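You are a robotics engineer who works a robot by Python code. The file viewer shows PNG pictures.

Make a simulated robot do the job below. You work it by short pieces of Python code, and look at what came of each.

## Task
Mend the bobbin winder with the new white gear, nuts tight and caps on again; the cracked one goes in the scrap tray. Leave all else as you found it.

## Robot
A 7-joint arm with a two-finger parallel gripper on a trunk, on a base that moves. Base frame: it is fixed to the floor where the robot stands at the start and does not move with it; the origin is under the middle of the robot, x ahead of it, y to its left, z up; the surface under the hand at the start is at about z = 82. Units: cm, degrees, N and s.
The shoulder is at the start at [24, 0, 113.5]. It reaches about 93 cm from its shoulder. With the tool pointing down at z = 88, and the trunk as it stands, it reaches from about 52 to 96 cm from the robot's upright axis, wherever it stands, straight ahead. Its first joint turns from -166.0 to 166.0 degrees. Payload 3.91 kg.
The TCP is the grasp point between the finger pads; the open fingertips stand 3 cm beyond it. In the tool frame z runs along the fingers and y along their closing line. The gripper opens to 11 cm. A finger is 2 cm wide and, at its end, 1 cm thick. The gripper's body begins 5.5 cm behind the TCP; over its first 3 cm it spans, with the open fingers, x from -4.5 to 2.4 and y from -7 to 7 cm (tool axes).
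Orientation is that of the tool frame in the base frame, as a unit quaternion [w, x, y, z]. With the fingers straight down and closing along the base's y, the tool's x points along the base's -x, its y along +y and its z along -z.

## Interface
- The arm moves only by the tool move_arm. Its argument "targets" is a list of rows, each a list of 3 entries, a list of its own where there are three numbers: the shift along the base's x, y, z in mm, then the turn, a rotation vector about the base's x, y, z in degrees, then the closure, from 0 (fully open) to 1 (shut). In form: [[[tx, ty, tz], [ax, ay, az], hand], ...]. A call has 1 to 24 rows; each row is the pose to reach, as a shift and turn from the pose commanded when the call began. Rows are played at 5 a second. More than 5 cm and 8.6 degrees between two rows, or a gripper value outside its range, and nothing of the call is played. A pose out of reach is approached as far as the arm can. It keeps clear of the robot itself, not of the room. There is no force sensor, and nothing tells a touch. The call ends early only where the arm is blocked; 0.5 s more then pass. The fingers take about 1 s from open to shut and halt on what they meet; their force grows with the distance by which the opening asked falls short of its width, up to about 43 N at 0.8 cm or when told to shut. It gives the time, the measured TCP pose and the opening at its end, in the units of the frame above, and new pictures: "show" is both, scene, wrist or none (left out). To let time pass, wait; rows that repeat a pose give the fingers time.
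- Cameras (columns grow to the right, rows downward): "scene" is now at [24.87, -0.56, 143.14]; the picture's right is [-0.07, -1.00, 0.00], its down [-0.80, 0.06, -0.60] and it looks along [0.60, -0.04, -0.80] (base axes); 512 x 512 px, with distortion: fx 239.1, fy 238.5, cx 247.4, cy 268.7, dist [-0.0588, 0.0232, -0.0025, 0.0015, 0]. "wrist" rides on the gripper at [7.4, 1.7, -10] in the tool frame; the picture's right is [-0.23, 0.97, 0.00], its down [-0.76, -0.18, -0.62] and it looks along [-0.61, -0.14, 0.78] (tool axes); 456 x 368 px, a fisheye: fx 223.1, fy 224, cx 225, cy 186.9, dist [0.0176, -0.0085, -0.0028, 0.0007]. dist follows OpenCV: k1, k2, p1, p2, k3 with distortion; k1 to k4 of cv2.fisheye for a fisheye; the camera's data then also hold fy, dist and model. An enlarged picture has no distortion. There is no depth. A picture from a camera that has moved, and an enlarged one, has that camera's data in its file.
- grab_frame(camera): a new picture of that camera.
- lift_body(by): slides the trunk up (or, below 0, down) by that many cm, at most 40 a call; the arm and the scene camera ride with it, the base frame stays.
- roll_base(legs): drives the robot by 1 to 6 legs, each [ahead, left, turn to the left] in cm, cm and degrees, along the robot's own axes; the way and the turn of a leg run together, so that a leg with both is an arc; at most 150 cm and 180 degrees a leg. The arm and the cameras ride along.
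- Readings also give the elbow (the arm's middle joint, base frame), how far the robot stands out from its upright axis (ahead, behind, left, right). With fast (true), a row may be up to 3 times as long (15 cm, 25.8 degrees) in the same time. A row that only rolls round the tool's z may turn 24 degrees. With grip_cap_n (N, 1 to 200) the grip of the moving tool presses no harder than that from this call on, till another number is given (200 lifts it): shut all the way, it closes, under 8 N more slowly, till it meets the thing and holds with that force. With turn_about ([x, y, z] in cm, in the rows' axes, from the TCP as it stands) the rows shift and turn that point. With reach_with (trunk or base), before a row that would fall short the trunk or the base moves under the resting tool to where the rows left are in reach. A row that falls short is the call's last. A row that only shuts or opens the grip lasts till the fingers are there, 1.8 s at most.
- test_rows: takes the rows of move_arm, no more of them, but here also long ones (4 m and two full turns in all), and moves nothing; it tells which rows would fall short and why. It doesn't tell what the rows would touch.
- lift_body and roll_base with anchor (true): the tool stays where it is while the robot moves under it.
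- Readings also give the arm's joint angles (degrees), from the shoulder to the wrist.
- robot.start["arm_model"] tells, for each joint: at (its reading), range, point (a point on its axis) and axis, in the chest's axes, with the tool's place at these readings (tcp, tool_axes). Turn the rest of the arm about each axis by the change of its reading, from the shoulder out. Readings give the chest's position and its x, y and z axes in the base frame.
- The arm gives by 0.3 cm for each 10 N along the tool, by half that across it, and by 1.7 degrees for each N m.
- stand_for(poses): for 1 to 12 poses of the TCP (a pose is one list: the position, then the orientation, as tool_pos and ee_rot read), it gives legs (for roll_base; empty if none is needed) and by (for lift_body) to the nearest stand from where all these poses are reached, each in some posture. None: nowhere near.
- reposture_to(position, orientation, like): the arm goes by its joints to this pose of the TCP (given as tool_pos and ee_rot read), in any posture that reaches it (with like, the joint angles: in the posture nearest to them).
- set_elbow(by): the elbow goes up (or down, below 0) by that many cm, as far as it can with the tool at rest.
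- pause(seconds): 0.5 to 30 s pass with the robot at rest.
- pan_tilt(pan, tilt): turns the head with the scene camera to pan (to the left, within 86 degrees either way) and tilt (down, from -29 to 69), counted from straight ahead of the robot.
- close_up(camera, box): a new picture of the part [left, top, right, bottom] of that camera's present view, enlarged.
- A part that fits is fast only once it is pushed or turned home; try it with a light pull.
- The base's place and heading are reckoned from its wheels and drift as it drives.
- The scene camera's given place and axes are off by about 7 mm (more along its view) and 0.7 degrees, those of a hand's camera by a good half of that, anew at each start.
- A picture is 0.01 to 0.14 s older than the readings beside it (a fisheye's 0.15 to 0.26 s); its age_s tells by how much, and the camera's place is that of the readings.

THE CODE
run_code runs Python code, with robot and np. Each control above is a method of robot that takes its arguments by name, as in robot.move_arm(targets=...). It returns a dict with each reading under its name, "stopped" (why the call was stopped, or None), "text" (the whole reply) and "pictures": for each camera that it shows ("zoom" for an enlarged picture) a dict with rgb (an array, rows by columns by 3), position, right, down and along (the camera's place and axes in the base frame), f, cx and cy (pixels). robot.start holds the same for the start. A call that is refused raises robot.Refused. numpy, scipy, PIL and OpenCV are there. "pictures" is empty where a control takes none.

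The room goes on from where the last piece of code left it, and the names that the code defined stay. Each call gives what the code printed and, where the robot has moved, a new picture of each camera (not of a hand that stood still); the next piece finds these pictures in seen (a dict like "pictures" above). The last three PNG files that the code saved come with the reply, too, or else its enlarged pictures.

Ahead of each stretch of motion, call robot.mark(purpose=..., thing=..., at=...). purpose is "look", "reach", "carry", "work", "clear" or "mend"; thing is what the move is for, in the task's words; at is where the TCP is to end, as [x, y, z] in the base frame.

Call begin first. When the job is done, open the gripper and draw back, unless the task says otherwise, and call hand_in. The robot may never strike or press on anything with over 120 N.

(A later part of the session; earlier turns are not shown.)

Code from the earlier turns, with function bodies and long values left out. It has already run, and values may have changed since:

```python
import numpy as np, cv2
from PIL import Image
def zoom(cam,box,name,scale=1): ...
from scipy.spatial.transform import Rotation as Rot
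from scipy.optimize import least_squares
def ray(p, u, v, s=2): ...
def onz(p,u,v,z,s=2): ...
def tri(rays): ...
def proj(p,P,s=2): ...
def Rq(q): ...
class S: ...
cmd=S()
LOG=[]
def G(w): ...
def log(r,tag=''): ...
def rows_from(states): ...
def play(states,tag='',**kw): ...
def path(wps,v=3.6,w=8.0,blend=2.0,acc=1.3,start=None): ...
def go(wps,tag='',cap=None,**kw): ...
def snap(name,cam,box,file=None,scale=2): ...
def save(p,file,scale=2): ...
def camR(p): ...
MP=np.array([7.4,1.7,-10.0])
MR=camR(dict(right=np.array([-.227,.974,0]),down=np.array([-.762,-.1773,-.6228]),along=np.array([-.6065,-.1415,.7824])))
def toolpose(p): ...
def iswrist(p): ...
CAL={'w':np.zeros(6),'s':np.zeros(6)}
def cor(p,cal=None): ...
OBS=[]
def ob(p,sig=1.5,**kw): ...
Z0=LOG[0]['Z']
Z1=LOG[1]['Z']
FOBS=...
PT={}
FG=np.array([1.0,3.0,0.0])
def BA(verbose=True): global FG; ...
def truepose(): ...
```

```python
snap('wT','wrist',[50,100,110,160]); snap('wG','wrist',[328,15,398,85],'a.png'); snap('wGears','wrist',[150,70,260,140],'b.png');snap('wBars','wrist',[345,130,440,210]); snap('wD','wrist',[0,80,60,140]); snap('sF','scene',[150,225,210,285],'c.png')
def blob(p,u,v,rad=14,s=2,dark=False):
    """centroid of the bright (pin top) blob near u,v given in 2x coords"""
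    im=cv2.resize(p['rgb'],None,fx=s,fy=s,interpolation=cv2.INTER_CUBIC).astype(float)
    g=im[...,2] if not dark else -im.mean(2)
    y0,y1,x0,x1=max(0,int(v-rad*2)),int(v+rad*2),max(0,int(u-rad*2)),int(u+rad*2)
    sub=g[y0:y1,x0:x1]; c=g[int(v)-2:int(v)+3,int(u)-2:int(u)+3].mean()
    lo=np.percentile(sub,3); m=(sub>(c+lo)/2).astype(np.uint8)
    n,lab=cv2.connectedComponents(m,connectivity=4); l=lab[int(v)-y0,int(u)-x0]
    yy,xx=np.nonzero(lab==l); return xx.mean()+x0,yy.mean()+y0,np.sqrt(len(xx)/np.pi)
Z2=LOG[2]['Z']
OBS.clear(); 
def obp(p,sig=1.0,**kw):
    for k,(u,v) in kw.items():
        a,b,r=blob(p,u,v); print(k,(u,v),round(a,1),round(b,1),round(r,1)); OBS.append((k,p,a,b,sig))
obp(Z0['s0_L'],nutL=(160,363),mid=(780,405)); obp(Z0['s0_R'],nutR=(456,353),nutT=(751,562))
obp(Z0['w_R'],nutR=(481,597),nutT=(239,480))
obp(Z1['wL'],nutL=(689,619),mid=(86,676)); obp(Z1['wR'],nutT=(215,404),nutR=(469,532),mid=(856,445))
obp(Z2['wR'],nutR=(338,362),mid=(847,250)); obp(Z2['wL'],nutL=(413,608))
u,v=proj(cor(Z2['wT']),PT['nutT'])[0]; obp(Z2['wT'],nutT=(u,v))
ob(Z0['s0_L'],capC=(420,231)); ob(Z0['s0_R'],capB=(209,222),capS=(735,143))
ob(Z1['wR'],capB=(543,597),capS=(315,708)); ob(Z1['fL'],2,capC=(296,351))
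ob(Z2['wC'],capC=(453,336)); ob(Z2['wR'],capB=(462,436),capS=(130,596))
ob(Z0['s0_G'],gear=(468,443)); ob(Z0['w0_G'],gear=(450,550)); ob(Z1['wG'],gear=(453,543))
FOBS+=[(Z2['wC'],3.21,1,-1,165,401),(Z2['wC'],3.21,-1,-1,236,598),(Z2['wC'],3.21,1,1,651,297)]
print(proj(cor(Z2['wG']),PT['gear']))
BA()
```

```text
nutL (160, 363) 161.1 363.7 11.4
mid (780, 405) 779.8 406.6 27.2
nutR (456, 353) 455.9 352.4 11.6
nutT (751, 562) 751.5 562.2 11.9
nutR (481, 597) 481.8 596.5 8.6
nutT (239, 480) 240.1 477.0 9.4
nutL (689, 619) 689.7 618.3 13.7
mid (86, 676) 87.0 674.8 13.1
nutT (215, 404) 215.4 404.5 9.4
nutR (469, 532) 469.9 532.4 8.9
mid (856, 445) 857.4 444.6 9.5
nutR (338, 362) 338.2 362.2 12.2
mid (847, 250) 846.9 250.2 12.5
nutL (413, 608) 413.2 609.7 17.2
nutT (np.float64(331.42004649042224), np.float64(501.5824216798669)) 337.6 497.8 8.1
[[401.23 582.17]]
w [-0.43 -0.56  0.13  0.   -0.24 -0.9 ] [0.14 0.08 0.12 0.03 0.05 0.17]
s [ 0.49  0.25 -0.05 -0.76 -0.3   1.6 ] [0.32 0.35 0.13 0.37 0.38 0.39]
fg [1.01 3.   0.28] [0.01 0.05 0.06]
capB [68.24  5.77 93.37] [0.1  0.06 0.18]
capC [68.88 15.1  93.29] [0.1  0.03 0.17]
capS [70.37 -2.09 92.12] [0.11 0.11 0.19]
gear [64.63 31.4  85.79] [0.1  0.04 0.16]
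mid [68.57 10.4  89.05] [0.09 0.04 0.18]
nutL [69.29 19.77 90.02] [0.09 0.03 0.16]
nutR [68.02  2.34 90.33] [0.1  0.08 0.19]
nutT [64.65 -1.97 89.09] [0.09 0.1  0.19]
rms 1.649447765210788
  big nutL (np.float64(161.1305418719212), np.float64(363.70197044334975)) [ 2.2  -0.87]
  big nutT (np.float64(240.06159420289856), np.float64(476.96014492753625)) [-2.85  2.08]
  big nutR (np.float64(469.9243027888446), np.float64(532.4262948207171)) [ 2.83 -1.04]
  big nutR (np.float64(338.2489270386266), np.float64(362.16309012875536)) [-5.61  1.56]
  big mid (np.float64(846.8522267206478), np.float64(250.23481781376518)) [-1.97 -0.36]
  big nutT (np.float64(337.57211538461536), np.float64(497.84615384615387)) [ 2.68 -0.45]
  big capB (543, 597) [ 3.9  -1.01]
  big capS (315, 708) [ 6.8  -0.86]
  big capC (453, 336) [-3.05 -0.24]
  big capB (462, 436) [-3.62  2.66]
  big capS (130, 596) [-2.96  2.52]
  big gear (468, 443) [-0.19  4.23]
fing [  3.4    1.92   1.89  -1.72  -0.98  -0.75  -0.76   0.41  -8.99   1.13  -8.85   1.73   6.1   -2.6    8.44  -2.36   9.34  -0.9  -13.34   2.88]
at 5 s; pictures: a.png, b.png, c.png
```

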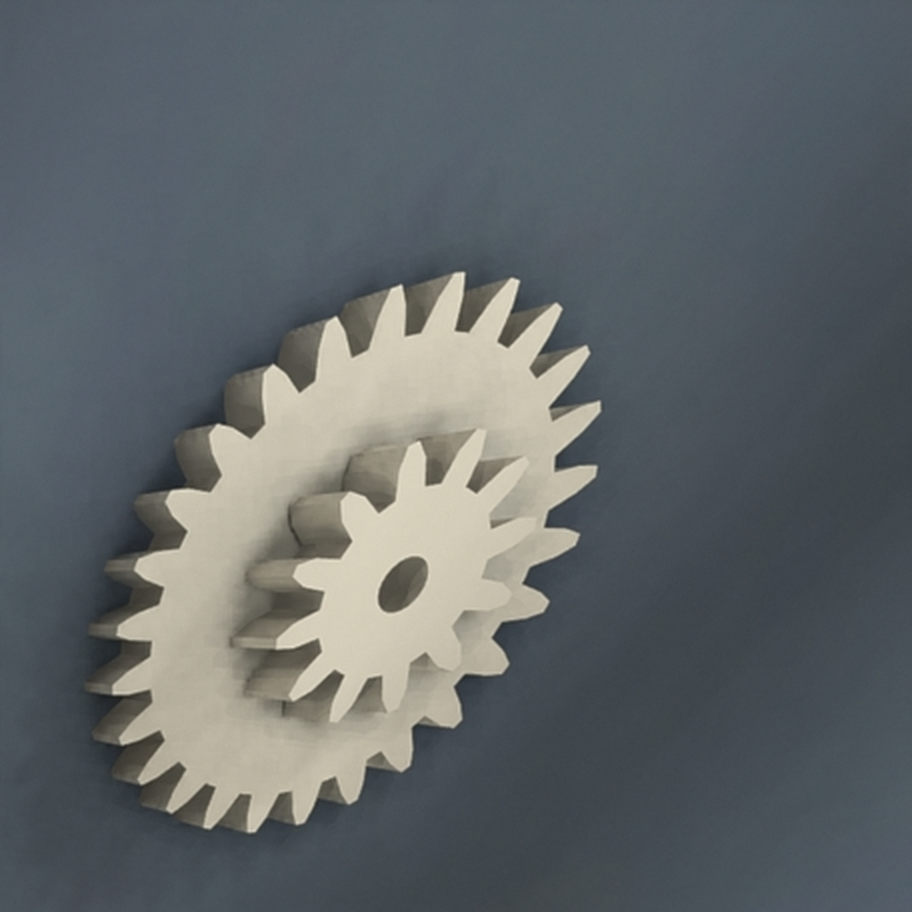

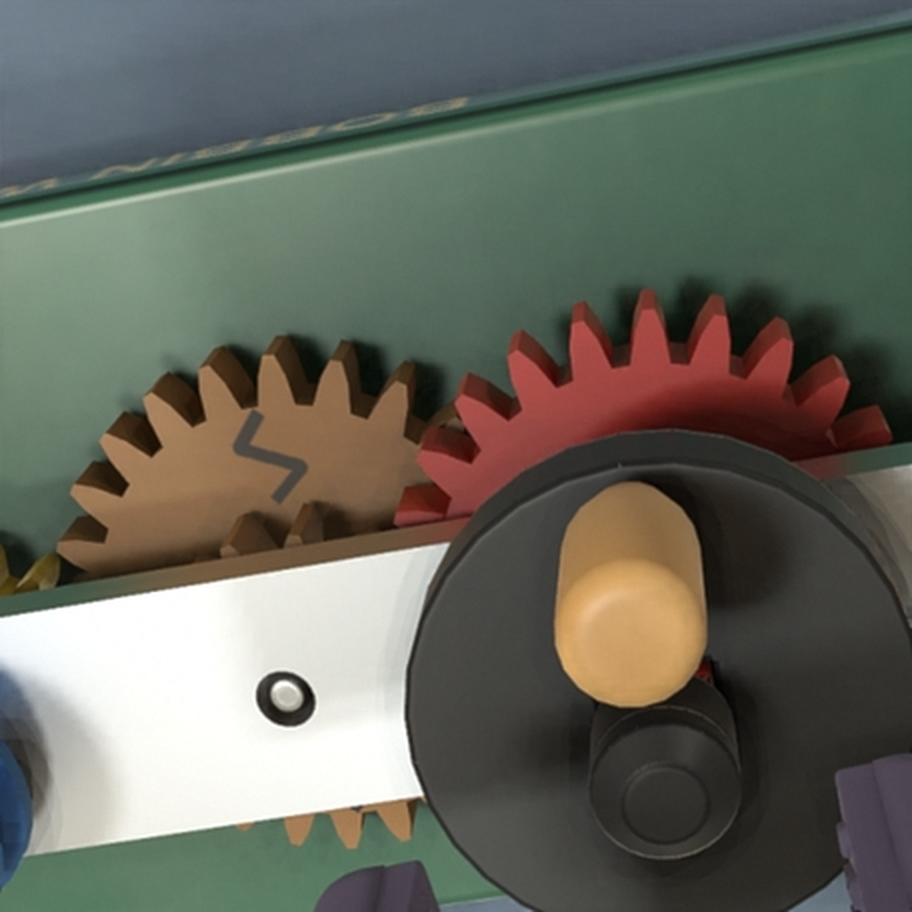

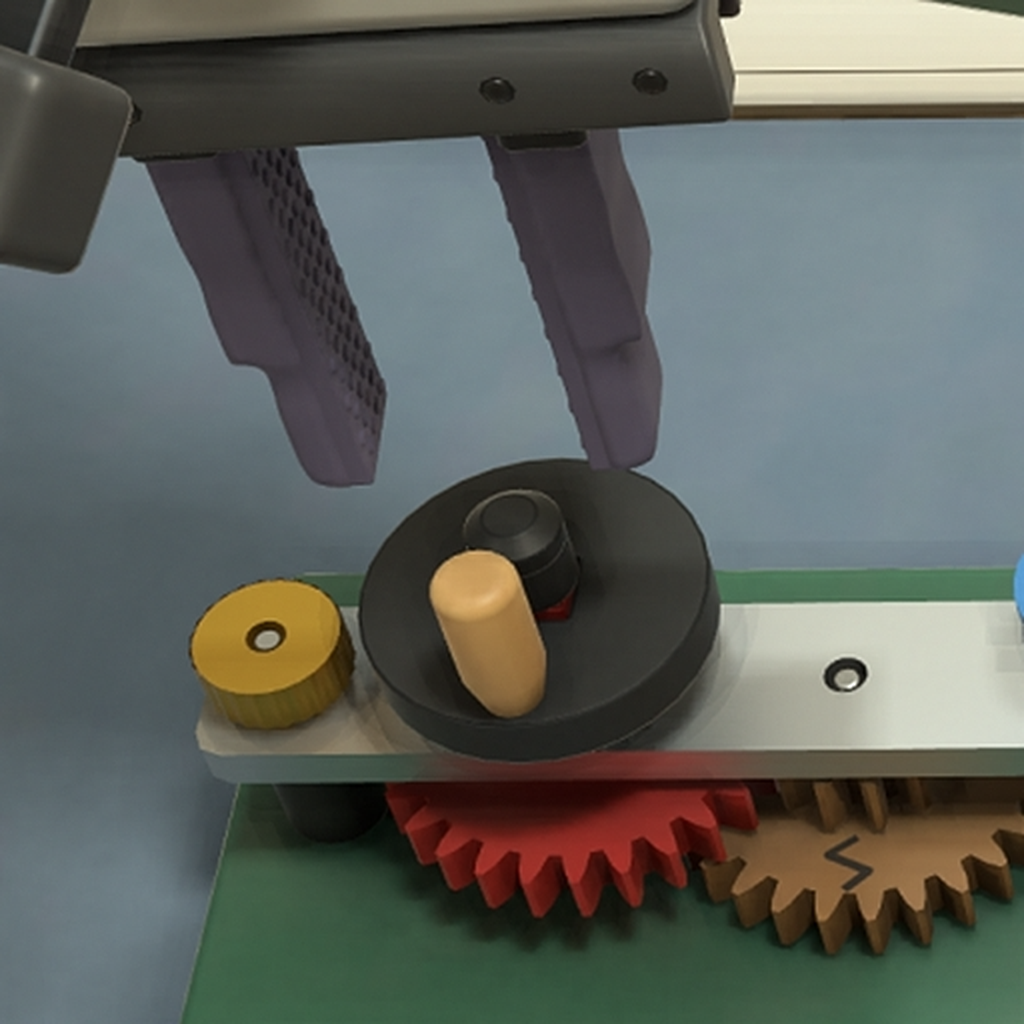

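```python
for p,w,sx,sy,u,v in FOBS:
    t,Rt=toolpose(p); o,d=ray(p,u,v); o=Rt.T@(o-t); d=Rt.T@d
    print(w,sx,sy,o+d*(3-o[2])/d[2])
def posekey(p): return (iswrist(p),)+tuple(np.round(p['position'],2))
DP={}
def cor(p,cal=None,dp=None):
    d=(cal or CAL)['w' if iswrist(p) else 's']
    e=(DP if dp is None else dp).get(posekey(p),np.zeros(6))
    Rc=Rot.from_rotvec(e[:3],degrees=True).as_matrix()@camR(p); R2=Rc@Rot.from_rotvec(d[:3],degrees=True).as_matrix()
    q=dict(p); q['position']=p['position']+e[3:]+Rc@d[3:6]; q['right'],q['down'],q['along']=R2.T
    if len(d)>6: q['f']=p['f']*(1+d[6]/100)
    return q
def BA(verbose=True,sp=0.1,sr=0.15,fing=True,sf=1e-3):
    global FG
    names=sorted({o[0] for o in OBS if len({posekey(b[1]) for b in OBS if b[0]==o[0]})>1})
    for n in names:
        if n not in PT: PT[n]=tri([ray(cor(o[1]),o[2],o[3]) for o in OBS if o[0]==n])[0]
    obs=[o for o in OBS if o[0] in names]
    keys=sorted({posekey(o[1]) for o in obs})
    n0=15+3*len(names)
    x0=np.r_[CAL['w'][:6],CAL['s'][:6],FG,np.concatenate([PT[n] for n in names]),np.concatenate([DP.get(k,np.zeros(6)) for k in keys])]
    def f(x):
        cal={'w':x[:6],'s':x[6:12]};fg=x[12:15];P={n:x[15+3*i:18+3*i] for i,n in enumerate(names)}
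        dp={k:x[n0+6*i:n0+6*i+6] for i,k in enumerate(keys)}
        cc={};res=[]
        def C(p):
            if id(p) not in cc: cc[id(p)]=cor(p,cal,dp)
            return cc[id(p)]
        for n,p,u,v,s in obs: res+=list((proj(C(p),P[n])[0]-[u,v])/s)
        for p,w,sx,sy,u,v in FOBS:
            t,Rt=toolpose(p); res+=list((proj(cor(p,cal,{}),t+Rt@np.array([sx*fg[0],sy*(w/2+fg[2]),fg[1]]))[0]-[u,v])/(4 if fing else 1e4))
        res+=list(x[:3]/0.3)+list(x[3:6]/0.3)+list(x[6:9]/0.5)+list(x[9:12]/0.5)+[(fg[0]-1)/0.1,(fg[1]-3)/0.05,fg[2]/0.3]
        for k in keys: res+=list(dp[k][:3]/sr)+list(dp[k][3:]/sp)
        return np.array(res)
    s=least_squares(f,x0)
    x=s.x;CAL['w']=x[:6];CAL['s']=x[6:12];FG=x[12:15]
    sd=np.sqrt(np.diag(np.linalg.inv(s.jac.T@s.jac)))
    for i,n in enumerate(names): PT[n]=x[15+3*i:18+3*i]
    for i,k in enumerate(keys): DP[k]=x[n0+6*i:n0+6*i+6]
    if verbose:
        print('w',CAL['w'],sd[:6]);print('s',CAL['s'],sd[6:12]);print('fg',FG,sd[12:15])
        for i,n in enumerate(names): print(n,PT[n],sd[15+3*i:18+3*i])
        for k in keys: print([float(a) for a in k],DP[k])
        r=f(x);print('chi2',np.sum(r**2),'dof',len(r)-len(x))
        for i,o in enumerate(obs):
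            if np.abs(r[2*i:2*i+2]).max()>1.8: print('  big',o[0],np.array(o[2:4]),r[2*i:2*i+2]*o[4])
        if fing: print('fing',r[2*len(obs):2*len(obs)+2*len(FOBS)]*4)
ob(Z2['wG'],gear=(403,584))
BA(fing=False)
BA()
```

```text
11.01 1 -1 [ 0.66 -5.45  3.  ]
11.01 -1 -1 [-1.28 -5.43  3.  ]
11.01 1 1 [0.68 5.61 3.  ]
11.01 -1 1 [-1.24  5.62  3.  ]
7.4 1 -1 [ 0.64 -3.67  3.  ]
7.4 -1 -1 [-1.27 -3.65  3.  ]
7.4 1 1 [0.67 3.84 3.  ]
3.21 1 -1 [ 0.65 -1.8   3.  ]
3.21 -1 -1 [-1.25 -1.79  3.  ]
3.21 1 1 [0.67 1.97 3.  ]
w [-0.08 -0.11 -0.04 -0.06 -0.12 -0.45] [0.24 0.22 0.23 0.27 0.27 0.27]
s [ 0.32 -0.09 -0.09 -0.   -0.39  1.23] [0.32 0.31 0.26 0.36 0.36 0.35]
fg [1. 3. 0.] [0.1  0.05 0.3 ]
capB [68.76  5.53 92.66] [0.31 0.3  0.32]
capC [69.36 15.03 92.61] [0.31 0.29 0.31]
capS [70.98 -2.47 91.33] [0.33 0.32 0.34]
gear [64.77 31.49 85.43] [0.32 0.31 0.32]
mid [69.06 10.27 88.26] [0.32 0.3  0.33]
nutL [69.69 19.82 89.37] [0.31 0.3  0.32]
nutR [68.56  2.05 89.54] [0.32 0.31 0.33]
nutT [65.15 -2.36 88.26] [0.32 0.32 0.34]
[0.0, 24.87, -0.56, 143.14] [-0.   -0.03  0.01  0.04 -0.   -0.03]
[1.0, 49.54, 44.22, 121.67] [-0.17  0.13 -0.09 -0.02  0.03  0.04]
[1.0, 58.35, 25.67, 112.99] [-0.09  0.17 -0.05  0.06  0.09  0.01]
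[1.0, 61.92, 16.54, 107.43] [ 0.23 -0.31  0.12 -0.09 -0.12 -0.02]
chi2 87.6609352274915 dof 52
  big nutR [481.8  596.52] [ 2.18 -0.96]
  big nutT [240.06 476.96] [-2.1   0.73]
  big nutT [215.42 404.48] [-2.87  0.19]
  big nutR [338.25 362.16] [-3.4   1.03]
  big nutT [337.57 497.85] [ 2.93 -0.89]
  big capS [315 708] [ 3.18 -0.25]
w [-0.1  -0.19  0.1  -0.12 -0.13 -1.04] [0.23 0.19 0.11 0.06 0.07 0.1 ]
s [ 0.3  -0.16  0.01  0.03 -0.34  0.85] [0.3  0.29 0.19 0.32 0.33 0.3 ]
fg [1.02 3.02 0.33] [0.01 0.05 0.03]
capB [68.31  5.58 93.15] [0.11 0.12 0.16]
capC [68.95 15.05 93.09] [0.11 0.09 0.15]
capS [70.49 -2.38 91.83] [0.14 0.16 0.18]
gear [64.41 31.51 85.93] [0.11 0.08 0.17]
mid [68.63 10.32 88.76] [0.12 0.11 0.17]
nutL [69.29 19.84 89.86] [0.11 0.09 0.16]
nutR [68.1   2.12 90.05] [0.12 0.13 0.18]
nutT [64.69 -2.27 88.77] [0.12 0.15 0.19]
[0.0, 24.87, -0.56, 143.14] [ 0.01 -0.03  0.01  0.03 -0.   -0.02]
[1.0, 49.54, 44.22, 121.67] [-0.17  0.1  -0.06  0.01  0.02  0.04]
[1.0, 58.35, 25.67, 112.99] [-0.1   0.17 -0.04  0.06  0.09  0.  ]
[1.0, 61.92, 16.54, 107.43] [ 0.23 -0.29  0.13 -0.11 -0.11 -0.02]
chi2 124.43409459040596 dof 52
  big nutR [481.8  596.52] [ 2.17 -1.09]
  big nutT [240.06 476.96] [-2.05  0.83]
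  big nutT [215.42 404.48] [-2.85  0.31]
  big nutR [338.25 362.16] [-3.37  1.03]
  big nutT [337.57 497.85] [ 2.87 -0.84]
  big capS [315 708] [ 3.2  -0.41]
fing [ 5.43  0.56  2.22 -1.94 -1.95  0.76 -2.59  1.24 -8.17  0.33 -9.78  1.85  9.56 -2.29  7.35 -2.26  7.1  -0.42 -7.32  2.07]
at 5 s; pictures: none, as the robot has not moved
```

```python
# consistency of different zooms at one pose
def ang(a,b): return np.degrees(np.arccos(np.clip(a[1]@b[1],-1,1)))
a=ray(Z1['wL'],87.0,674.8); b=ray(Z1['wR'],857.4,444.6); print(ang(a,b),(a[1]-b[1])*1000)
u,v,_=blob(Z2['wGears'],286,694); a=ray(Z2['wGears'],u,v); b=ray(Z2['wR'],846.9,250.2); print(ang(a,b),(a[1]-b[1])*1000)
a=ray(Z2['wT'],337.6,497.8); print(proj(Z2['wR'],a[0]+a[1]*20))
for k in ('wT','wR','wC','wG','wL'): print(k,Z2[k]['f'],Z2[k]['cx'],Z2[k]['cy'],Z2[k]['along'])
save(Z2['wT'],'a.png')
r=robot.pause(seconds=0.5) if False else None
```

```text
0.02094860867594652 [-0.34 -0.07 -0.11]
0.008965294620328561 [ 0.03 -0.14  0.06]
[[-10.63 190.27]]
wT 925.2 980.1 531.3 [ 0.61 -0.14 -0.78]
wR 642.1 557.6 291.1 [ 0.61 -0.14 -0.78]
wC 961.2 204.3 352.2 [ 0.61 -0.14 -0.78]
wG 563.0 -301.7 751.2 [ 0.61 -0.14 -0.78]
wL 799.8 -10.8 552.2 [ 0.61 -0.14 -0.78]
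at 5 s; pictures: a.png
```

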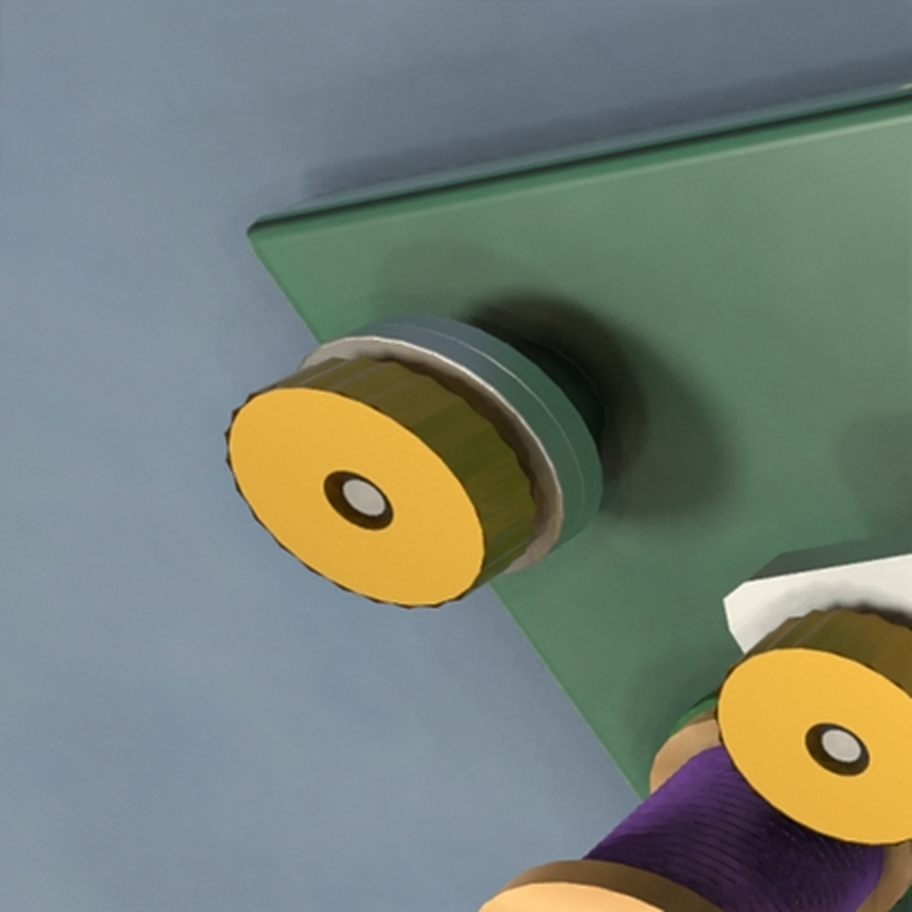

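```python
OBS[:]=[o for o in OBS if not (o[1] is Z2['wT'] or (o[1] is Z0['s0_L'] and o[0]=='mid'))]
obp(Z2['wT'],nutT=(363,496),nutR=(841,745)); ob(Z0['s0_L'],mid=(780,405))
ob(Z2['sF'],nutL=(266,638),mid=(847,679),capC=(510,517))
ob(Z2['wGears'],capC=(666,804))
BA(fing=False)
BA()
```

```text
nutT (363, 496) 363.6 497.1 18.2
nutR (841, 745) 840.7 745.3 17.2
w [-0.   -0.02  0.06 -0.13 -0.13 -0.24] [0.24 0.22 0.23 0.27 0.27 0.27]
s [ 0.19  0.35  0.1  -0.25 -0.41  0.7 ] [0.31 0.3  0.25 0.36 0.36 0.35]
fg [1. 3. 0.] [0.1  0.05 0.3 ]
capB [68.94  5.35 92.28] [0.31 0.3  0.32]
capC [69.54 14.95 92.28] [0.31 0.29 0.31]
capS [71.2  -2.79 90.87] [0.33 0.32 0.34]
gear [64.9  31.51 85.15] [0.32 0.31 0.32]
mid [69.26 10.13 87.82] [0.32 0.3  0.33]
nutL [69.85 19.77 89.07] [0.31 0.3  0.32]
nutR [68.75  1.8  89.05] [0.32 0.31 0.33]
nutT [65.36 -2.64 87.64] [0.32 0.32 0.34]
[0.0, 24.87, -0.56, 143.14] [ 0.02 -0.   -0.04  0.   -0.   -0.01]
[0.0, 24.87, -0.55, 142.97] [-0.04 -0.01  0.01  0.03  0.01  0.  ]
[1.0, 49.54, 44.22, 121.67] [-0.07  0.03 -0.08 -0.05  0.01  0.04]
[1.0, 58.35, 25.67, 112.99] [ 0.05  0.02  0.01  0.02  0.04 -0.01]
[1.0, 61.92, 16.54, 107.43] [ 0.02 -0.05  0.05 -0.   -0.06 -0.01]
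chi2 19.020727415015543 dof 62
w [-0.03 -0.1   0.13 -0.15 -0.12 -1.02] [0.23 0.19 0.11 0.06 0.07 0.1 ]
s [ 0.19  0.23  0.14 -0.24 -0.41  0.22] [0.29 0.28 0.18 0.32 0.33 0.3 ]
fg [1.01 3.02 0.32] [0.01 0.05 0.03]
capB [68.42  5.47 92.95] [0.11 0.12 0.16]
capC [69.04 15.04 92.93] [0.11 0.09 0.15]
capS [70.64 -2.62 91.56] [0.14 0.16 0.19]
gear [64.45 31.57 85.81] [0.11 0.09 0.17]
mid [68.75 10.24 88.5 ] [0.12 0.11 0.17]
nutL [69.36 19.85 89.73] [0.11 0.09 0.16]
nutR [68.22  1.95 89.75] [0.12 0.14 0.18]
nutT [64.83 -2.46 88.34] [0.12 0.15 0.19]
[0.0, 24.87, -0.56, 143.14] [ 0.02 -0.   -0.04 -0.01 -0.   -0.  ]
[0.0, 24.87, -0.55, 142.97] [-0.03 -0.01  0.01  0.02  0.01  0.  ]
[1.0, 49.54, 44.22, 121.67] [-0.06  0.01 -0.06 -0.03 -0.01  0.03]
[1.0, 58.35, 25.67, 112.99] [ 0.05  0.01  0.01  0.02  0.04 -0.02]
[1.0, 61.92, 16.54, 107.43] [ 0.02 -0.04  0.05 -0.01 -0.05 -0.01]
chi2 59.34917288080196 dof 62
fing [ 5.06  0.91  1.62 -1.49 -1.92  0.47 -2.65  0.75 -7.9   0.47 -9.8   2.08  9.56 -2.51  8.02 -2.34  7.54 -0.46 -7.47  2.02]
at 5 s; pictures: none, as the robot has not moved
```

```python
snap('wC2','wrist',[180,110,280,210],'a.png'); snap('sF2','scene',[150,225,210,285],'b.png')
print(Z2['wC2']['position'],Z2['wC']['position'],Z2['wC2']['age_s'])
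BA(fing=False,verbose=False)
for p,t,uv in ((Z1['s_f'],toolpose(Z1['fL'])[0],[(332,687),(358,602),(790,662)]),(Z2['sF'],LOG[2]['t'],[(375,484),(387,388),(592,469)])):
    for u,v in uv: print(onz(cor(p),u,v,t[2]-3)-t)
```

```text
[ 61.92  16.54 107.43] [ 61.92  16.54 107.43] 0.21
[-0.95  3.77 -3.  ]
[ 0.98  3.83 -3.  ]
[-0.94 -3.79 -3.  ]
[-0.86  1.64 -3.  ]
[ 1.18  1.68 -3.  ]
[-0.79 -1.75 -3.  ]
at 5 s; pictures: a.png, b.png
```

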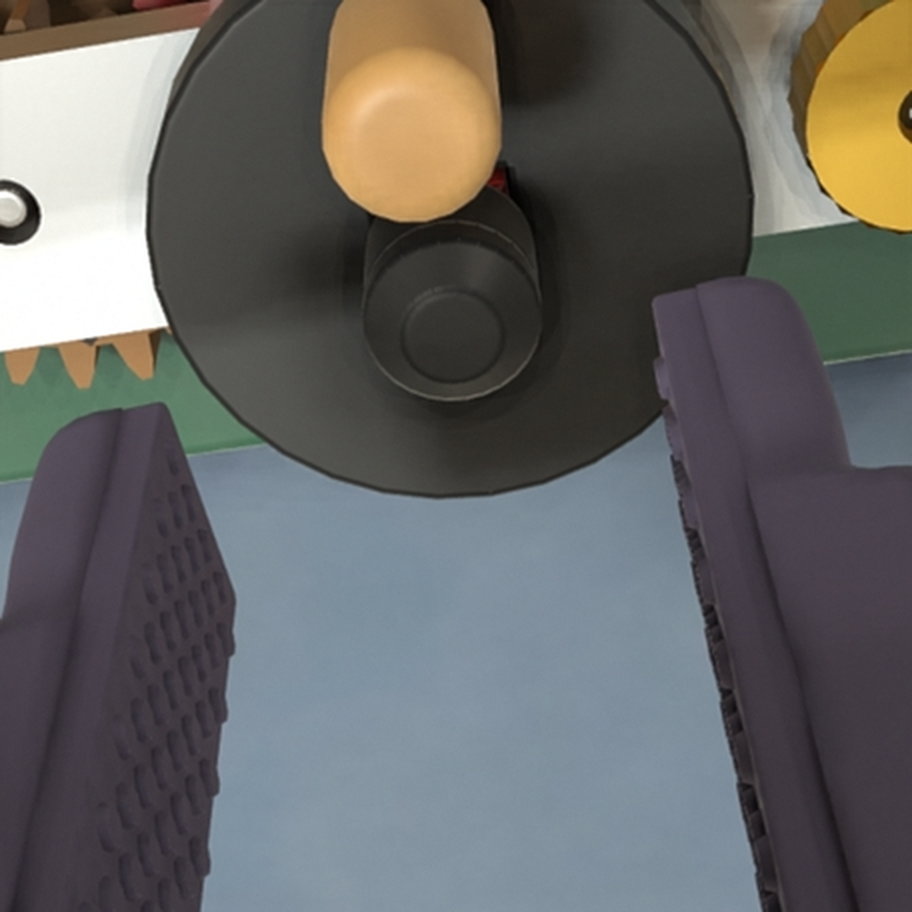

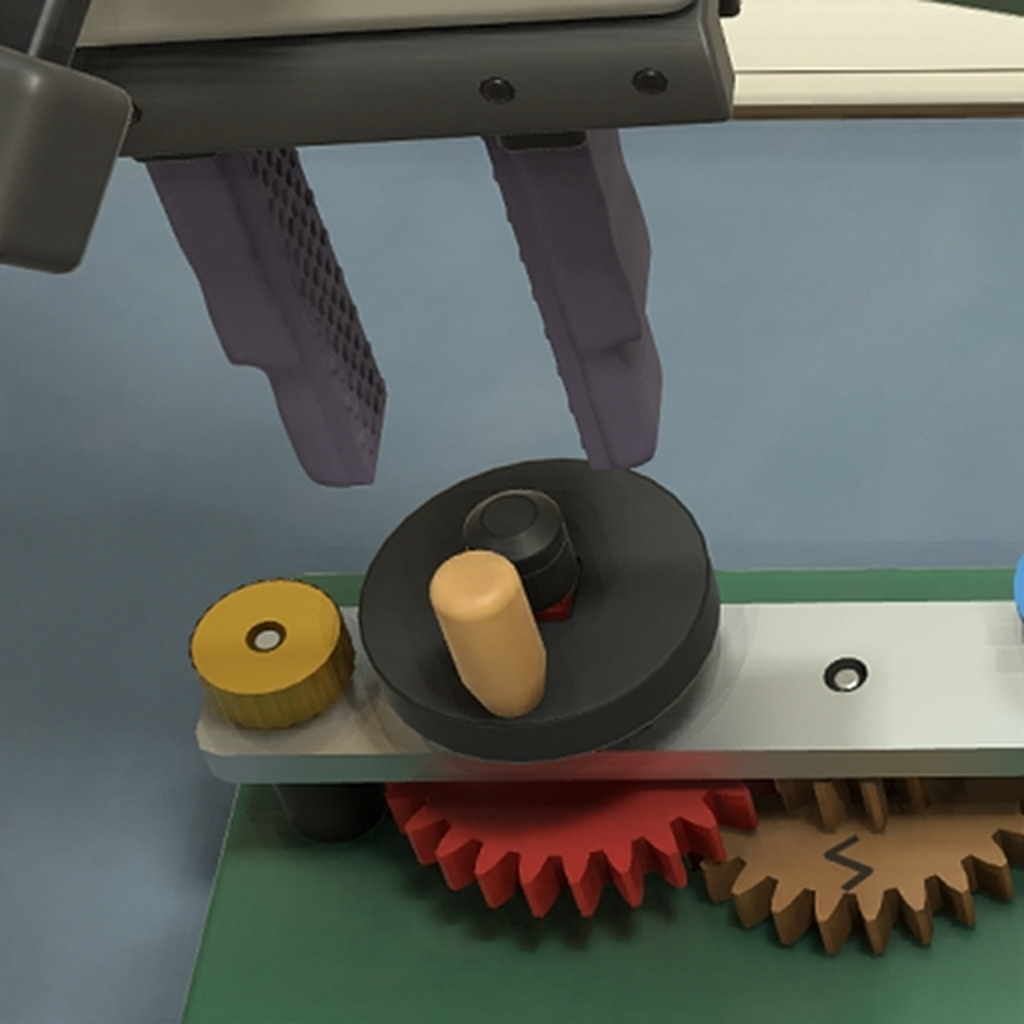

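```python
FO=[] # (picture, wrist picture of that pose, gap key, sx, sy, u, v)
GAP={'w0':(11.05,0.06),'w1':(7.5,1),'s1':(7.5,1),'w2':(3.7,1),'s2':(3.4,1)}
for p,w,sx,sy,u,v in FOBS: FO.append((p,p,{11.01:'w0',7.4:'w1',3.21:'w2'}[w],sx,sy,u,v))
for p,pw,k,uv in ((Z1['s_f'],Z1['fL'],'s1',[(332,687),(358,602),(790,662)]),(Z2['sF'],Z2['wC'],'s2',[(375,484),(387,388),(592,469)])):
    for (u,v),(sx,sy) in zip(uv,[(1,1),(-1,1),(1,-1)]): FO.append((p,pw,k,sx,sy,u,v))
def BA(verbose=True,sp=0.04,sr=0.06,short=False):
    global FG
    names=sorted({o[0] for o in OBS if len({posekey(b[1]) for b in OBS if b[0]==o[0]})>1})
    for n in names:
        if n not in PT: PT[n]=tri([ray(cor(o[1]),o[2],o[3]) for o in OBS if o[0]==n])[0]
    obs=[o for o in OBS if o[0] in names]
    keys=sorted({posekey(o[1]) for o in obs}|{posekey(o[1]) for o in FO}); gk=sorted(GAP)
    n0=14+3*len(names); n1=n0+6*len(keys)
    x0=np.r_[CAL['w'][:6],CAL['s'][:6],FG[:2],np.concatenate([PT[n] for n in names]),np.concatenate([DP.get(k,np.zeros(6)) for k in keys]),[GAP[k][0] for k in gk]]
    def f(x):
        cal={'w':x[:6],'s':x[6:12]};fg=x[12:14];P={n:x[14+3*i:17+3*i] for i,n in enumerate(names)}
        dp={k:x[n0+6*i:n0+6*i+6] for i,k in enumerate(keys)}; gp=dict(zip(gk,x[n1:]))
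        cc={};res=[]
        def C(p):
            if id(p) not in cc: cc[id(p)]=cor(p,cal,dp)
            return cc[id(p)]
        for n,p,u,v,s in obs: res+=list((proj(C(p),P[n])[0]-[u,v])/s)
        for p,pw,k,sx,sy,u,v in FO:
            t,Rt=toolpose(cor(pw,{'w':np.zeros(6)},dp)); res+=list((proj(C(p),t+Rt@np.array([sx*fg[0],sy*gp[k]/2,fg[1]]))[0]-[u,v])/3)
        res+=list(x[:3]/0.3)+list(x[3:6]/0.3)+list(x[6:9]/0.5)+list(x[9:12]/0.5)+[(fg[0]-1)/0.1,(fg[1]-3)/0.05]
        for k in keys: res+=list(dp[k][:3]/sr)+list(dp[k][3:]/sp)
        res+=[(gp[k]-GAP[k][0])/GAP[k][1] for k in gk]
        return np.array(res)
    s=least_squares(f,x0)
    x=s.x;CAL['w']=x[:6];CAL['s']=x[6:12];FG=x[12:14]
    sd=np.sqrt(np.diag(np.linalg.inv(s.jac.T@s.jac)))
    for i,n in enumerate(names): PT[n]=x[14+3*i:17+3*i]
    for i,k in enumerate(keys): DP[k]=x[n0+6*i:n0+6*i+6]
    if verbose:
        print('w',CAL['w'],sd[:6]);print('s',CAL['s'],sd[6:12]);print('fg',FG,sd[12:14],dict(zip(gk,np.round(x[n1:],2).tolist())))
        for i,n in enumerate(names): print(n,PT[n],sd[14+3*i:17+3*i])
        if not short:
            for k in keys: print([float(a) for a in k],DP[k])
        r=f(x);print('chi2',np.sum(r**2),'dof',len(r)-len(x))
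        for i,o in enumerate(obs):
            if np.abs(r[2*i:2*i+2]).max()>1.8: print('  big',o[0],np.array(o[2:4]),r[2*i:2*i+2]*o[4])
        if not short: print('fing',r[2*len(obs):2*len(obs)+2*len(FO)]*3)
BA()
```

```text
w [-0.02 -0.13  0.12 -0.12 -0.21 -0.19] [0.17 0.12 0.08 0.04 0.05 0.07]
s [ 0.21  0.55  0.21 -0.57 -0.33  0.76] [0.24 0.23 0.11 0.24 0.26 0.23]
fg [0.96 3.  ] [0.01 0.05] {'s1': 7.54, 's2': 3.39, 'w0': 11.07, 'w1': 7.51, 'w2': 3.77}
capB [68.85  5.39 92.27] [0.06 0.06 0.1 ]
capC [69.46 14.96 92.26] [0.05 0.04 0.09]
capS [71.08 -2.75 90.85] [0.08 0.09 0.12]
gear [64.88 31.48 85.11] [0.07 0.04 0.09]
mid [69.17 10.15 87.81] [0.07 0.05 0.11]
nutL [69.78 19.76 89.05] [0.06 0.04 0.09]
nutR [68.65  1.84 89.04] [0.07 0.07 0.12]
nutT [65.26 -2.58 87.63] [0.07 0.09 0.13]
[0.0, 24.87, -0.56, 143.14] [-0.02  0.03 -0.02 -0.   -0.01 -0.01]
[0.0, 24.87, -0.55, 142.97] [-0.03  0.02 -0.   -0.   -0.01 -0.01]
[1.0, 49.54, 44.22, 121.67] [-0.04  0.01 -0.06 -0.02 -0.01  0.02]
[1.0, 58.35, 25.67, 112.99] [ 0.05 -0.    0.02  0.01  0.04 -0.02]
[1.0, 61.92, 16.54, 107.43] [-0.01 -0.01  0.03 -0.   -0.03  0.01]
chi2 32.612025662523365 dof 74
fing [ 1.9   1.54 -1.02 -0.44  0.46 -0.13 -0.35  0.89  0.55 -1.37 -1.59  1.06 -0.87 -0.39 -0.07 -0.67  0.21  1.41  0.08  0.36 -1.54 -0.72  0.7  -0.9
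 -0.8  -0.12 -0.77 -0.34  0.34  4.71 -0.58  1.81]
at 5 s; pictures: none, as the robot has not moved
```

```python
from scipy.ndimage import map_coordinates, gaussian_filter
def circ(c,r,a): a=np.radians(a); return np.stack([c[0]+r*np.cos(a),c[1]+r*np.sin(a),np.full(len(a),c[2])],1)
def edgepts(p,P,Pn,win=5):
    """P: model points, Pn: points a bit outward. returns edge pixels (2x coords) and strength"""
    q=cor(p); uv=proj(q,P,1); un=proj(q,Pn,1)-uv; un/=np.linalg.norm(un,axis=1)[:,None]
    im=gaussian_filter(p['rgb'].astype(float),(0.7,0.7,0))
    ts=np.arange(-win-1,win+1.01,0.25)
    pts=uv[:,None,:]+ts[None,:,None]*un[:,None,:]
    prof=np.stack([map_coordinates(im[...,c],[pts[...,1],pts[...,0]],order=3,mode='nearest') for c in range(3)],-1)
    g=np.linalg.norm(prof[:,4:]-prof[:,:-4],axis=-1); tt=ts[2:-2]
    k=g.argmax(1); ok=(k>0)&(k<len(tt)-1)&(uv.min(1)>3)&(uv.max(1)<p['rgb'].shape[0]-3)
    e=uv+tt[k][:,None]*un
    return (e+0.5)*2-0.5,g.max(1)*ok
def fitcirc(views,c,r,free='zr',win=5,it=3,show=False,minq=6):
    """views: list of (picture, a0, a1)"""
    x=np.array([c[0],c[1],c[2],r],float); idx=['xyzr'.index(k) for k in free]
    for i in range(it):
        data=[]
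        for p,a0,a1 in views:
            a=np.linspace(a0,a1,max(8,int(abs(a1-a0)/4)))
            e,g=edgepts(p,circ(x[:3],x[3],a),circ(x[:3],x[3]+0.02,a),win if i==0 else max(2,win/2))
            q=cor(p); rs=[ray(q,u,v) for (u,v),gg in zip(e,g) if gg>minq]
            if rs: data.append((rs[0][0],np.array([d for _,d in rs]),p['f']))
        def f(y):
            xx=x.copy();xx[idx]=y;res=[]
            for o,D,ff in data:
                t=(xx[2]-o[2])/D[:,2];Q=o+D*t[:,None]
                res+=list((np.linalg.norm(Q[:,:2]-xx[:2],axis=1)-xx[3])*ff/t)
            return np.array(res)
        s=least_squares(f,x[idx],loss='cauchy',f_scale=0.7); x[idx]=s.x
    return x,len(s.fun),round(float(np.median(np.abs(s.fun))),2)
def overlay(p,items,file,scale=2):
    im=np.array(Image.fromarray(p['rgb']).resize((p['rgb'].shape[1]*scale,p['rgb'].shape[0]*scale),Image.LANCZOS)); q=cor(p)
    for it in items:
        P=circ(it[:3],it[3],np.arange(0,360,6.)) if np.ndim(it)==1 else np.array(it)
        for u,v in proj(q,P,scale):
            if abs(u)<5000 and abs(v)<5000: cv2.circle(im,(int(round(u*8)),int(round(v*8))),10,(255,0,255),-1,cv2.LINE_AA,3)
    Image.fromarray(im).save(file)
def cylz(p,u,v,c,r):
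    o,d=ray(cor(p),u,v); a=d[:2]@d[:2]; b=2*d[:2]@(o[:2]-c[:2]); cc=(o[:2]-c[:2])@(o[:2]-c[:2])-r*r
    t=(-b-np.sqrt(b*b-4*a*cc))/(2*a); return (o+t*d)[2]
def rad(p,u,v,c):
    # radius and height of the ray's closest approach to a vertical axis
    o,d=ray(cor(p),u,v); t=((c[:2]-o[:2])@d[:2])/(d[:2]@d[:2]); Q=o+t*d; return np.array([np.linalg.norm(Q[:2]-c[:2]),Q[2]])
sL,sR=Z0['s0_L'],Z0['s0_R']
cC,cB,nL,nR=PT['capC'],PT['capB'],PT['nutL'],PT['nutR']
print('capB r',rad(sR,165,265,cB),rad(sR,270,265,cB),'bottom',cylz(sR,221,331,cB,0.8),'line',cylz(sR,219,294,cB,0.8),'shoulder',cylz(sR,215,277,cB,.8))
print('capC bottom',cylz(sL,455,331,cC,0.8))
print('bobbin r',rad(sR,120,303,cB),rad(sR,329,296,cB),[cylz(sR,230,v,cB,1.6) for v in (377,388,429,440)])
print('crank r',rad(sL,262,350,cC),rad(sL,638,290,cC),[cylz(sL,u,v,cC,2.9) for u,v in ((430,451),(440,494))])
print('nutR r',rad(sR,377,355,nR),rad(sR,537,345,nR),[cylz(sR,460,v,nR,1.27) for v in (411,449)])
print('handle',tri([ray(cor(sL),384,303),ray(cor(Z2['wC']),411,137),ray(cor(Z1['wL']),224,680)]))
for nm,views,c,r,fr in [('nutL',[(Z2['wL'],0,360),(Z1['wL'],0,360),(sL,0,360)],nL+[0,0,.1],1.22,'xyzr'),
  ('nutR',[(Z2['wR'],0,360),(Z1['wR'],0,360),(sR,0,360)],nR+[0,0,.1],1.22,'xyzr'),
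  ('crank',[(Z2['wC'],-100,100),(Z1['wL'],-100,100),(sL,-100,100)],[cC[0],cC[1],90.2],2.9,'xyzr'),
  ('bobbin',[(Z2['wR'],0,360),(Z1['wR'],0,360),(sR,0,360)],[cB[0],cB[1],90.3],1.6,'xyzr')]:
    print(nm,fitcirc(views,c,r,fr,win=6))
```

```text
capB r [ 0.76 91.47] [ 0.82 91.1 ] bottom 90.6488300473209 line 91.53422833973566 shoulder 91.94302416436003
capC bottom 90.72919020012046
bobbin r [ 1.53 90.79] [ 1.65 90.2 ] [np.float64(90.50148218631071), np.float64(90.23458945950188), np.float64(89.21947010613141), np.float64(88.9414831708112)]
crank r [ 2.81 90.92] [ 2.9  89.66] [np.float64(90.49720064902635), np.float64(89.40798357315757)]
nutR r [ 1.24 89.2 ] [ 1.28 89.08] [np.float64(89.15664693056937), np.float64(88.18527190736455)]
handle (array([67.23, 15.09, 93.25]), [np.float64(0.017879046263923927), np.float64(0.0290396498819891), np.float64(0.018799829049832305)])
nutL (array([69.79, 19.76, 89.11,  1.23]), 269, 0.24)
nutR (array([68.65,  1.84, 89.13,  1.23]), 242, 0.26)
crank (array([69.48, 14.96, 90.34,  2.89]), 127, 0.28)
bobbin (array([68.87,  5.36, 90.46,  1.6 ]), 231, 0.19)
at 5 s; pictures: none, as the robot has not moved
```

```python
save(Z0['s_bars'],'a.png'); save(Z2['wBars'],'b.png'); save(Z0['s_discs'],'c.png')
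g=PT['gear']
# white gear: tips of teeth (top and bottom of the same tooth) in the scene zoom
sG=Z0['s0_G']
for top,bot in (((467,710),(493,746)),((409,712),(437,747)),((529,697),(556,735))):
    z=cylz(sG,*top,g,3.6); z2=cylz(sG,*bot,g,3.6); print('big tooth',z,z2)
print('pinion',onz(cor(sG),466,545,g[2])-g,cylz(sG,500,594,g,1.68))
print('base FL',tri([ray(cor(sL),62,815),ray(cor(Z1['wL']),757,108)]),tri([ray(cor(sL),85,863),ray(cor(Z1['wL']),763,83)]))
```

```text
big tooth 83.86936657658151 82.86881851768965
big tooth 83.88292322398334 82.89742425007458
big tooth 83.84832085611447 82.80390328857911
pinion [-1.7  -0.35  0.  ] 83.74470861481485
base FL (array([64.52, 21.97, 84.18]), [np.float64(0.020989148475348475), np.float64(0.020989148475344683)]) (array([64.51, 21.99, 82.77]), [np.float64(0.00541494945786652), np.float64(0.005414949457892233)])
at 5 s; pictures: a.png, b.png, c.png
```

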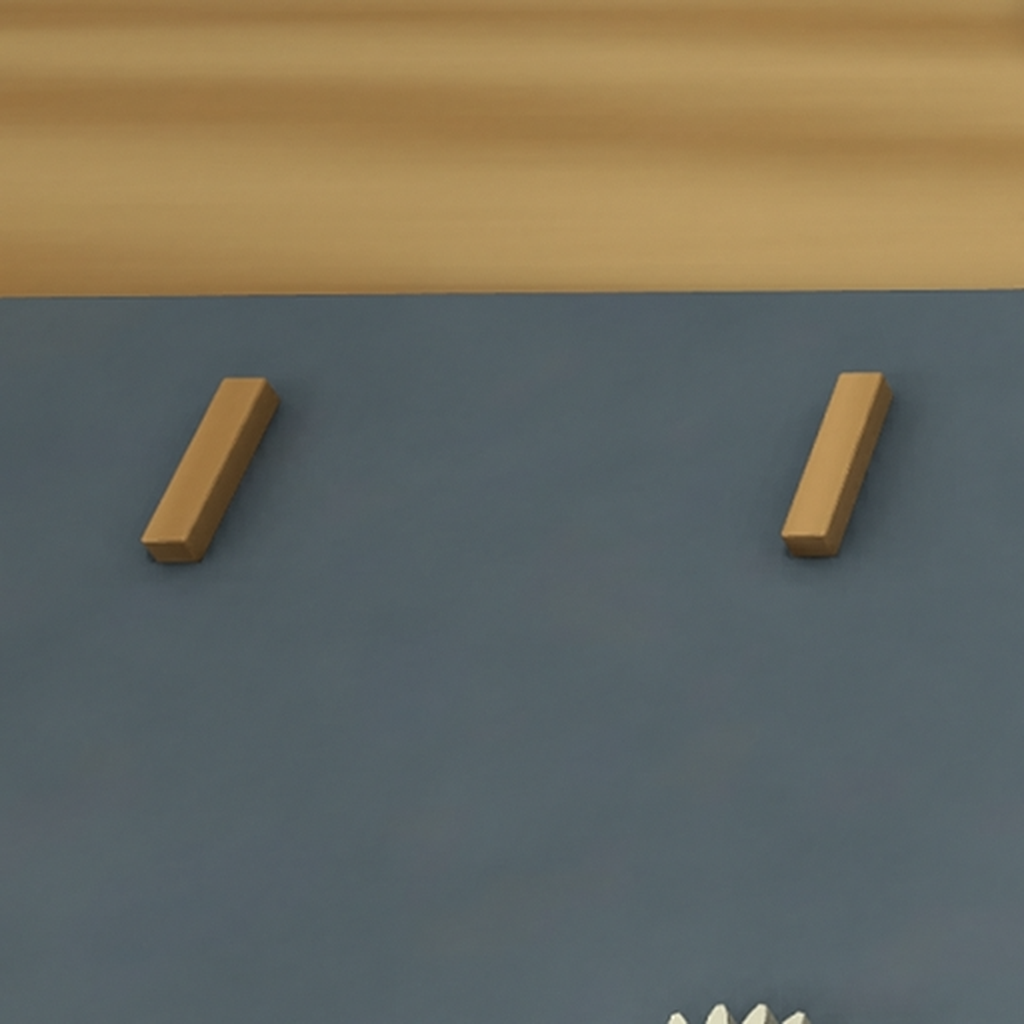

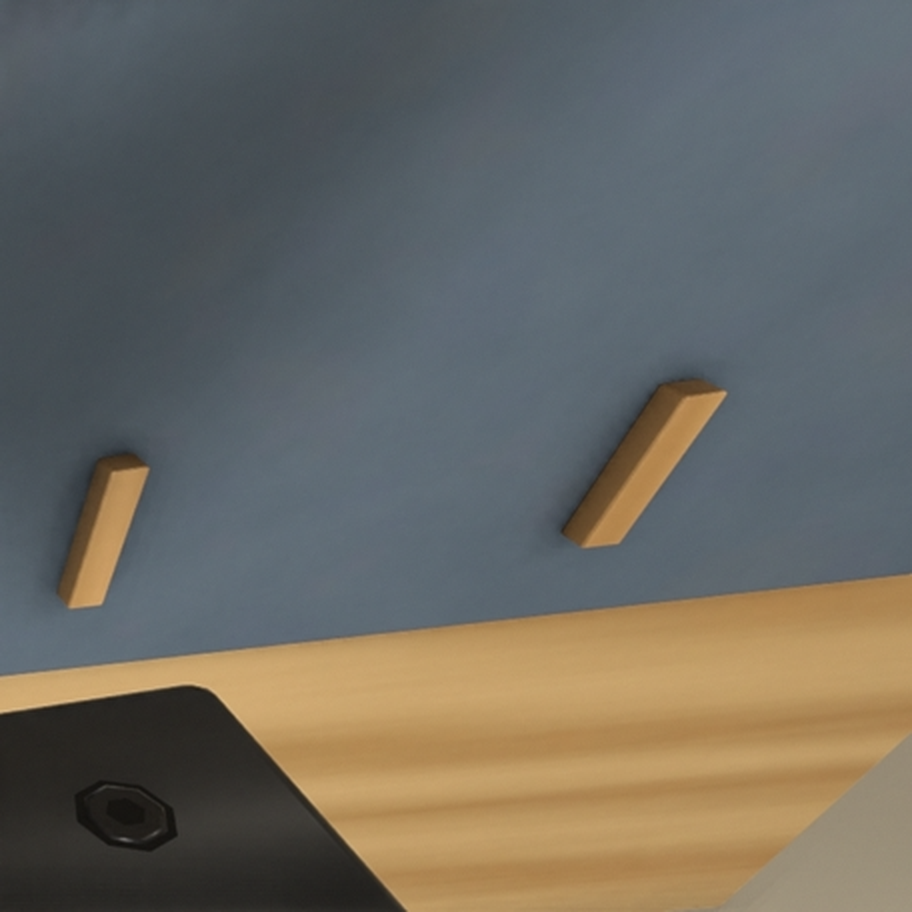

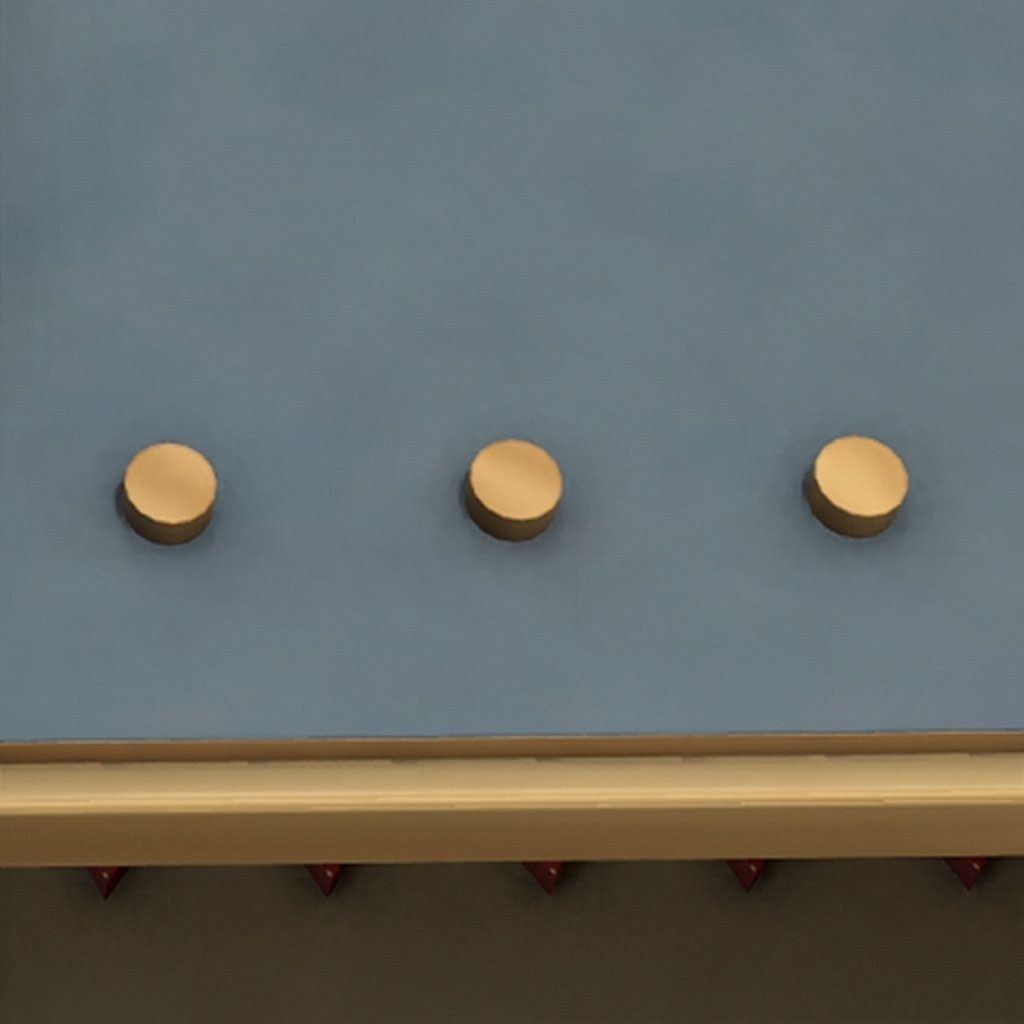

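```python
sb,wb,w0b=Z0['s_bars'],Z2['wBars'],Z0['w0_B']
for n,a,b,c in [('b1 near -y',(829,535),(110,472),(139,474)),('b1 near +y',(781,535),(150,466),(173,468)),('b1 far -y',(884,373),(68,608),(173,593)),('b1 far +y',(840,374),(102,605),(204,590)),
              ('b2 near -y',(192,541),(685,396),(624,407)),('b2 near +y',(140,542),(727,391),(662,404)),('b2 far -y',(266,378),(582,548),(634,536)),('b2 far +y',(223,379),(619,544),(667,532)),('b1 bot',(838,556),(97,461),(141,458)),('b2 bot',(202,562),(661,384),(624,393))]:
    P,e=tri([ray(cor(sb),*a),ray(cor(wb),*b),ray(cor(w0b),*c)]); print(n,P,np.array(e))
for u,v in ((171,483),(516,479),(861,475)): print(onz(cor(Z0['s_discs']),u,v,83.5))
save(Z0['s_tray'],'a.png')
```

```text
b1 near -y [81.23 32.25 83.32] [0.06 0.05 0.01]
b1 near +y [81.25 33.27 83.35] [0.06 0.04 0.03]
b1 far -y [86.09 31.93 83.41] [0.06 0.05 0.02]
b1 far +y [86.14 32.89 83.43] [0.03 0.03 0.01]
b2 near -y [81.99 46.17 83.37] [0.11 0.07 0.08]
b2 near +y [82.1  47.25 83.35] [0.04 0.03 0.04]
b2 far -y [86.96 45.92 83.41] [0.05 0.03 0.04]
b2 far +y [87.03 46.89 83.4 ] [0.04 0.03 0.04]
b1 bot [81.24 32.27 82.65] [0.03 0.05 0.03]
b2 bot [82.05 46.28 82.66] [0.07 0.05 0.05]
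[59.39 -9.07 83.5 ]
[ 59.01 -15.09  83.5 ]
[ 58.63 -21.13  83.5 ]
at 5 s; pictures: a.png
```

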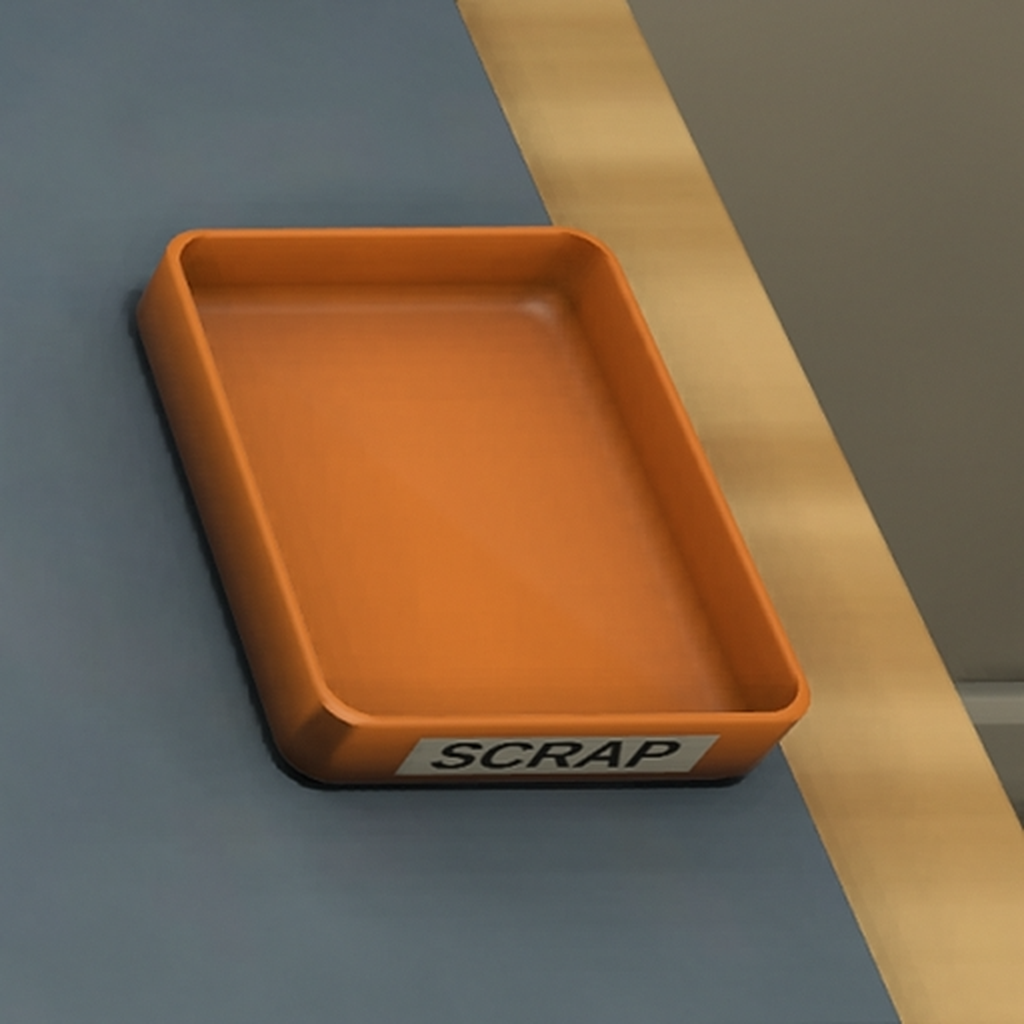

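```python
MAT=82.72
def here(g=None): return (cmd.p[0],cmd.p[1],cmd.p[2],cmd.yaw,cmd.g if g is None else g)
def grip_states(st,g=1.0):
    s=st[-1] if st else here()
    return list(st)+[tuple(s[:4])+(g,)]
def wsnap(name,P,half,file=None):
    p=LOG[-1]['Z'].get('full') or robot.grab_frame(camera='wrist')['pictures']['wrist']
    u,v=proj(cor(p),P,1)[0]; u=np.clip(u,half,456-half); v=np.clip(v,half,368-half)
    return snap(name,'wrist',[u-half,v-half,u+half,v+half],file)
def ssnap(name,P,half,file=None):
    p=robot.grab_frame(camera='scene')['pictures']['scene']
    u,v=proj(cor(p),P,1)[0]
    return snap(name,'scene',[u-half,v-half,u+half,v+half],file)
robot.mark(purpose='reach',thing='cap on the crank',at=[69.47,14.96,93.87])
st=path([(69.49,14.95,93.9,0,G(3.2),1.2)])
play(grip_states(st),'grip cap C',grip_cap_n=30)
t,_=truepose()
wsnap('wC',t-[0,0,2.5],45,'a.png'); ssnap('sC',t-[0,0,2.5],25,'b.png')
```

```text
[3] grip cap C t=7.8 cmd=[69.49 14.95 93.9 ] yaw=0.0 read-cmd=[-0.18  0.03 -0.11] drot=[-0.11  0.11  0.11] w=1.53 J=[-72.5  96.4  93.4 108.5 -95.1 -84.8 -35.7] chestz=113.49 stopped=None
   true [69.33 14.92 93.71] true-cmd [-0.16 -0.03 -0.19] drot [-0.09  0.07  0.18]
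at 8 s; pictures: scene, wrist, a.png, b.png
```

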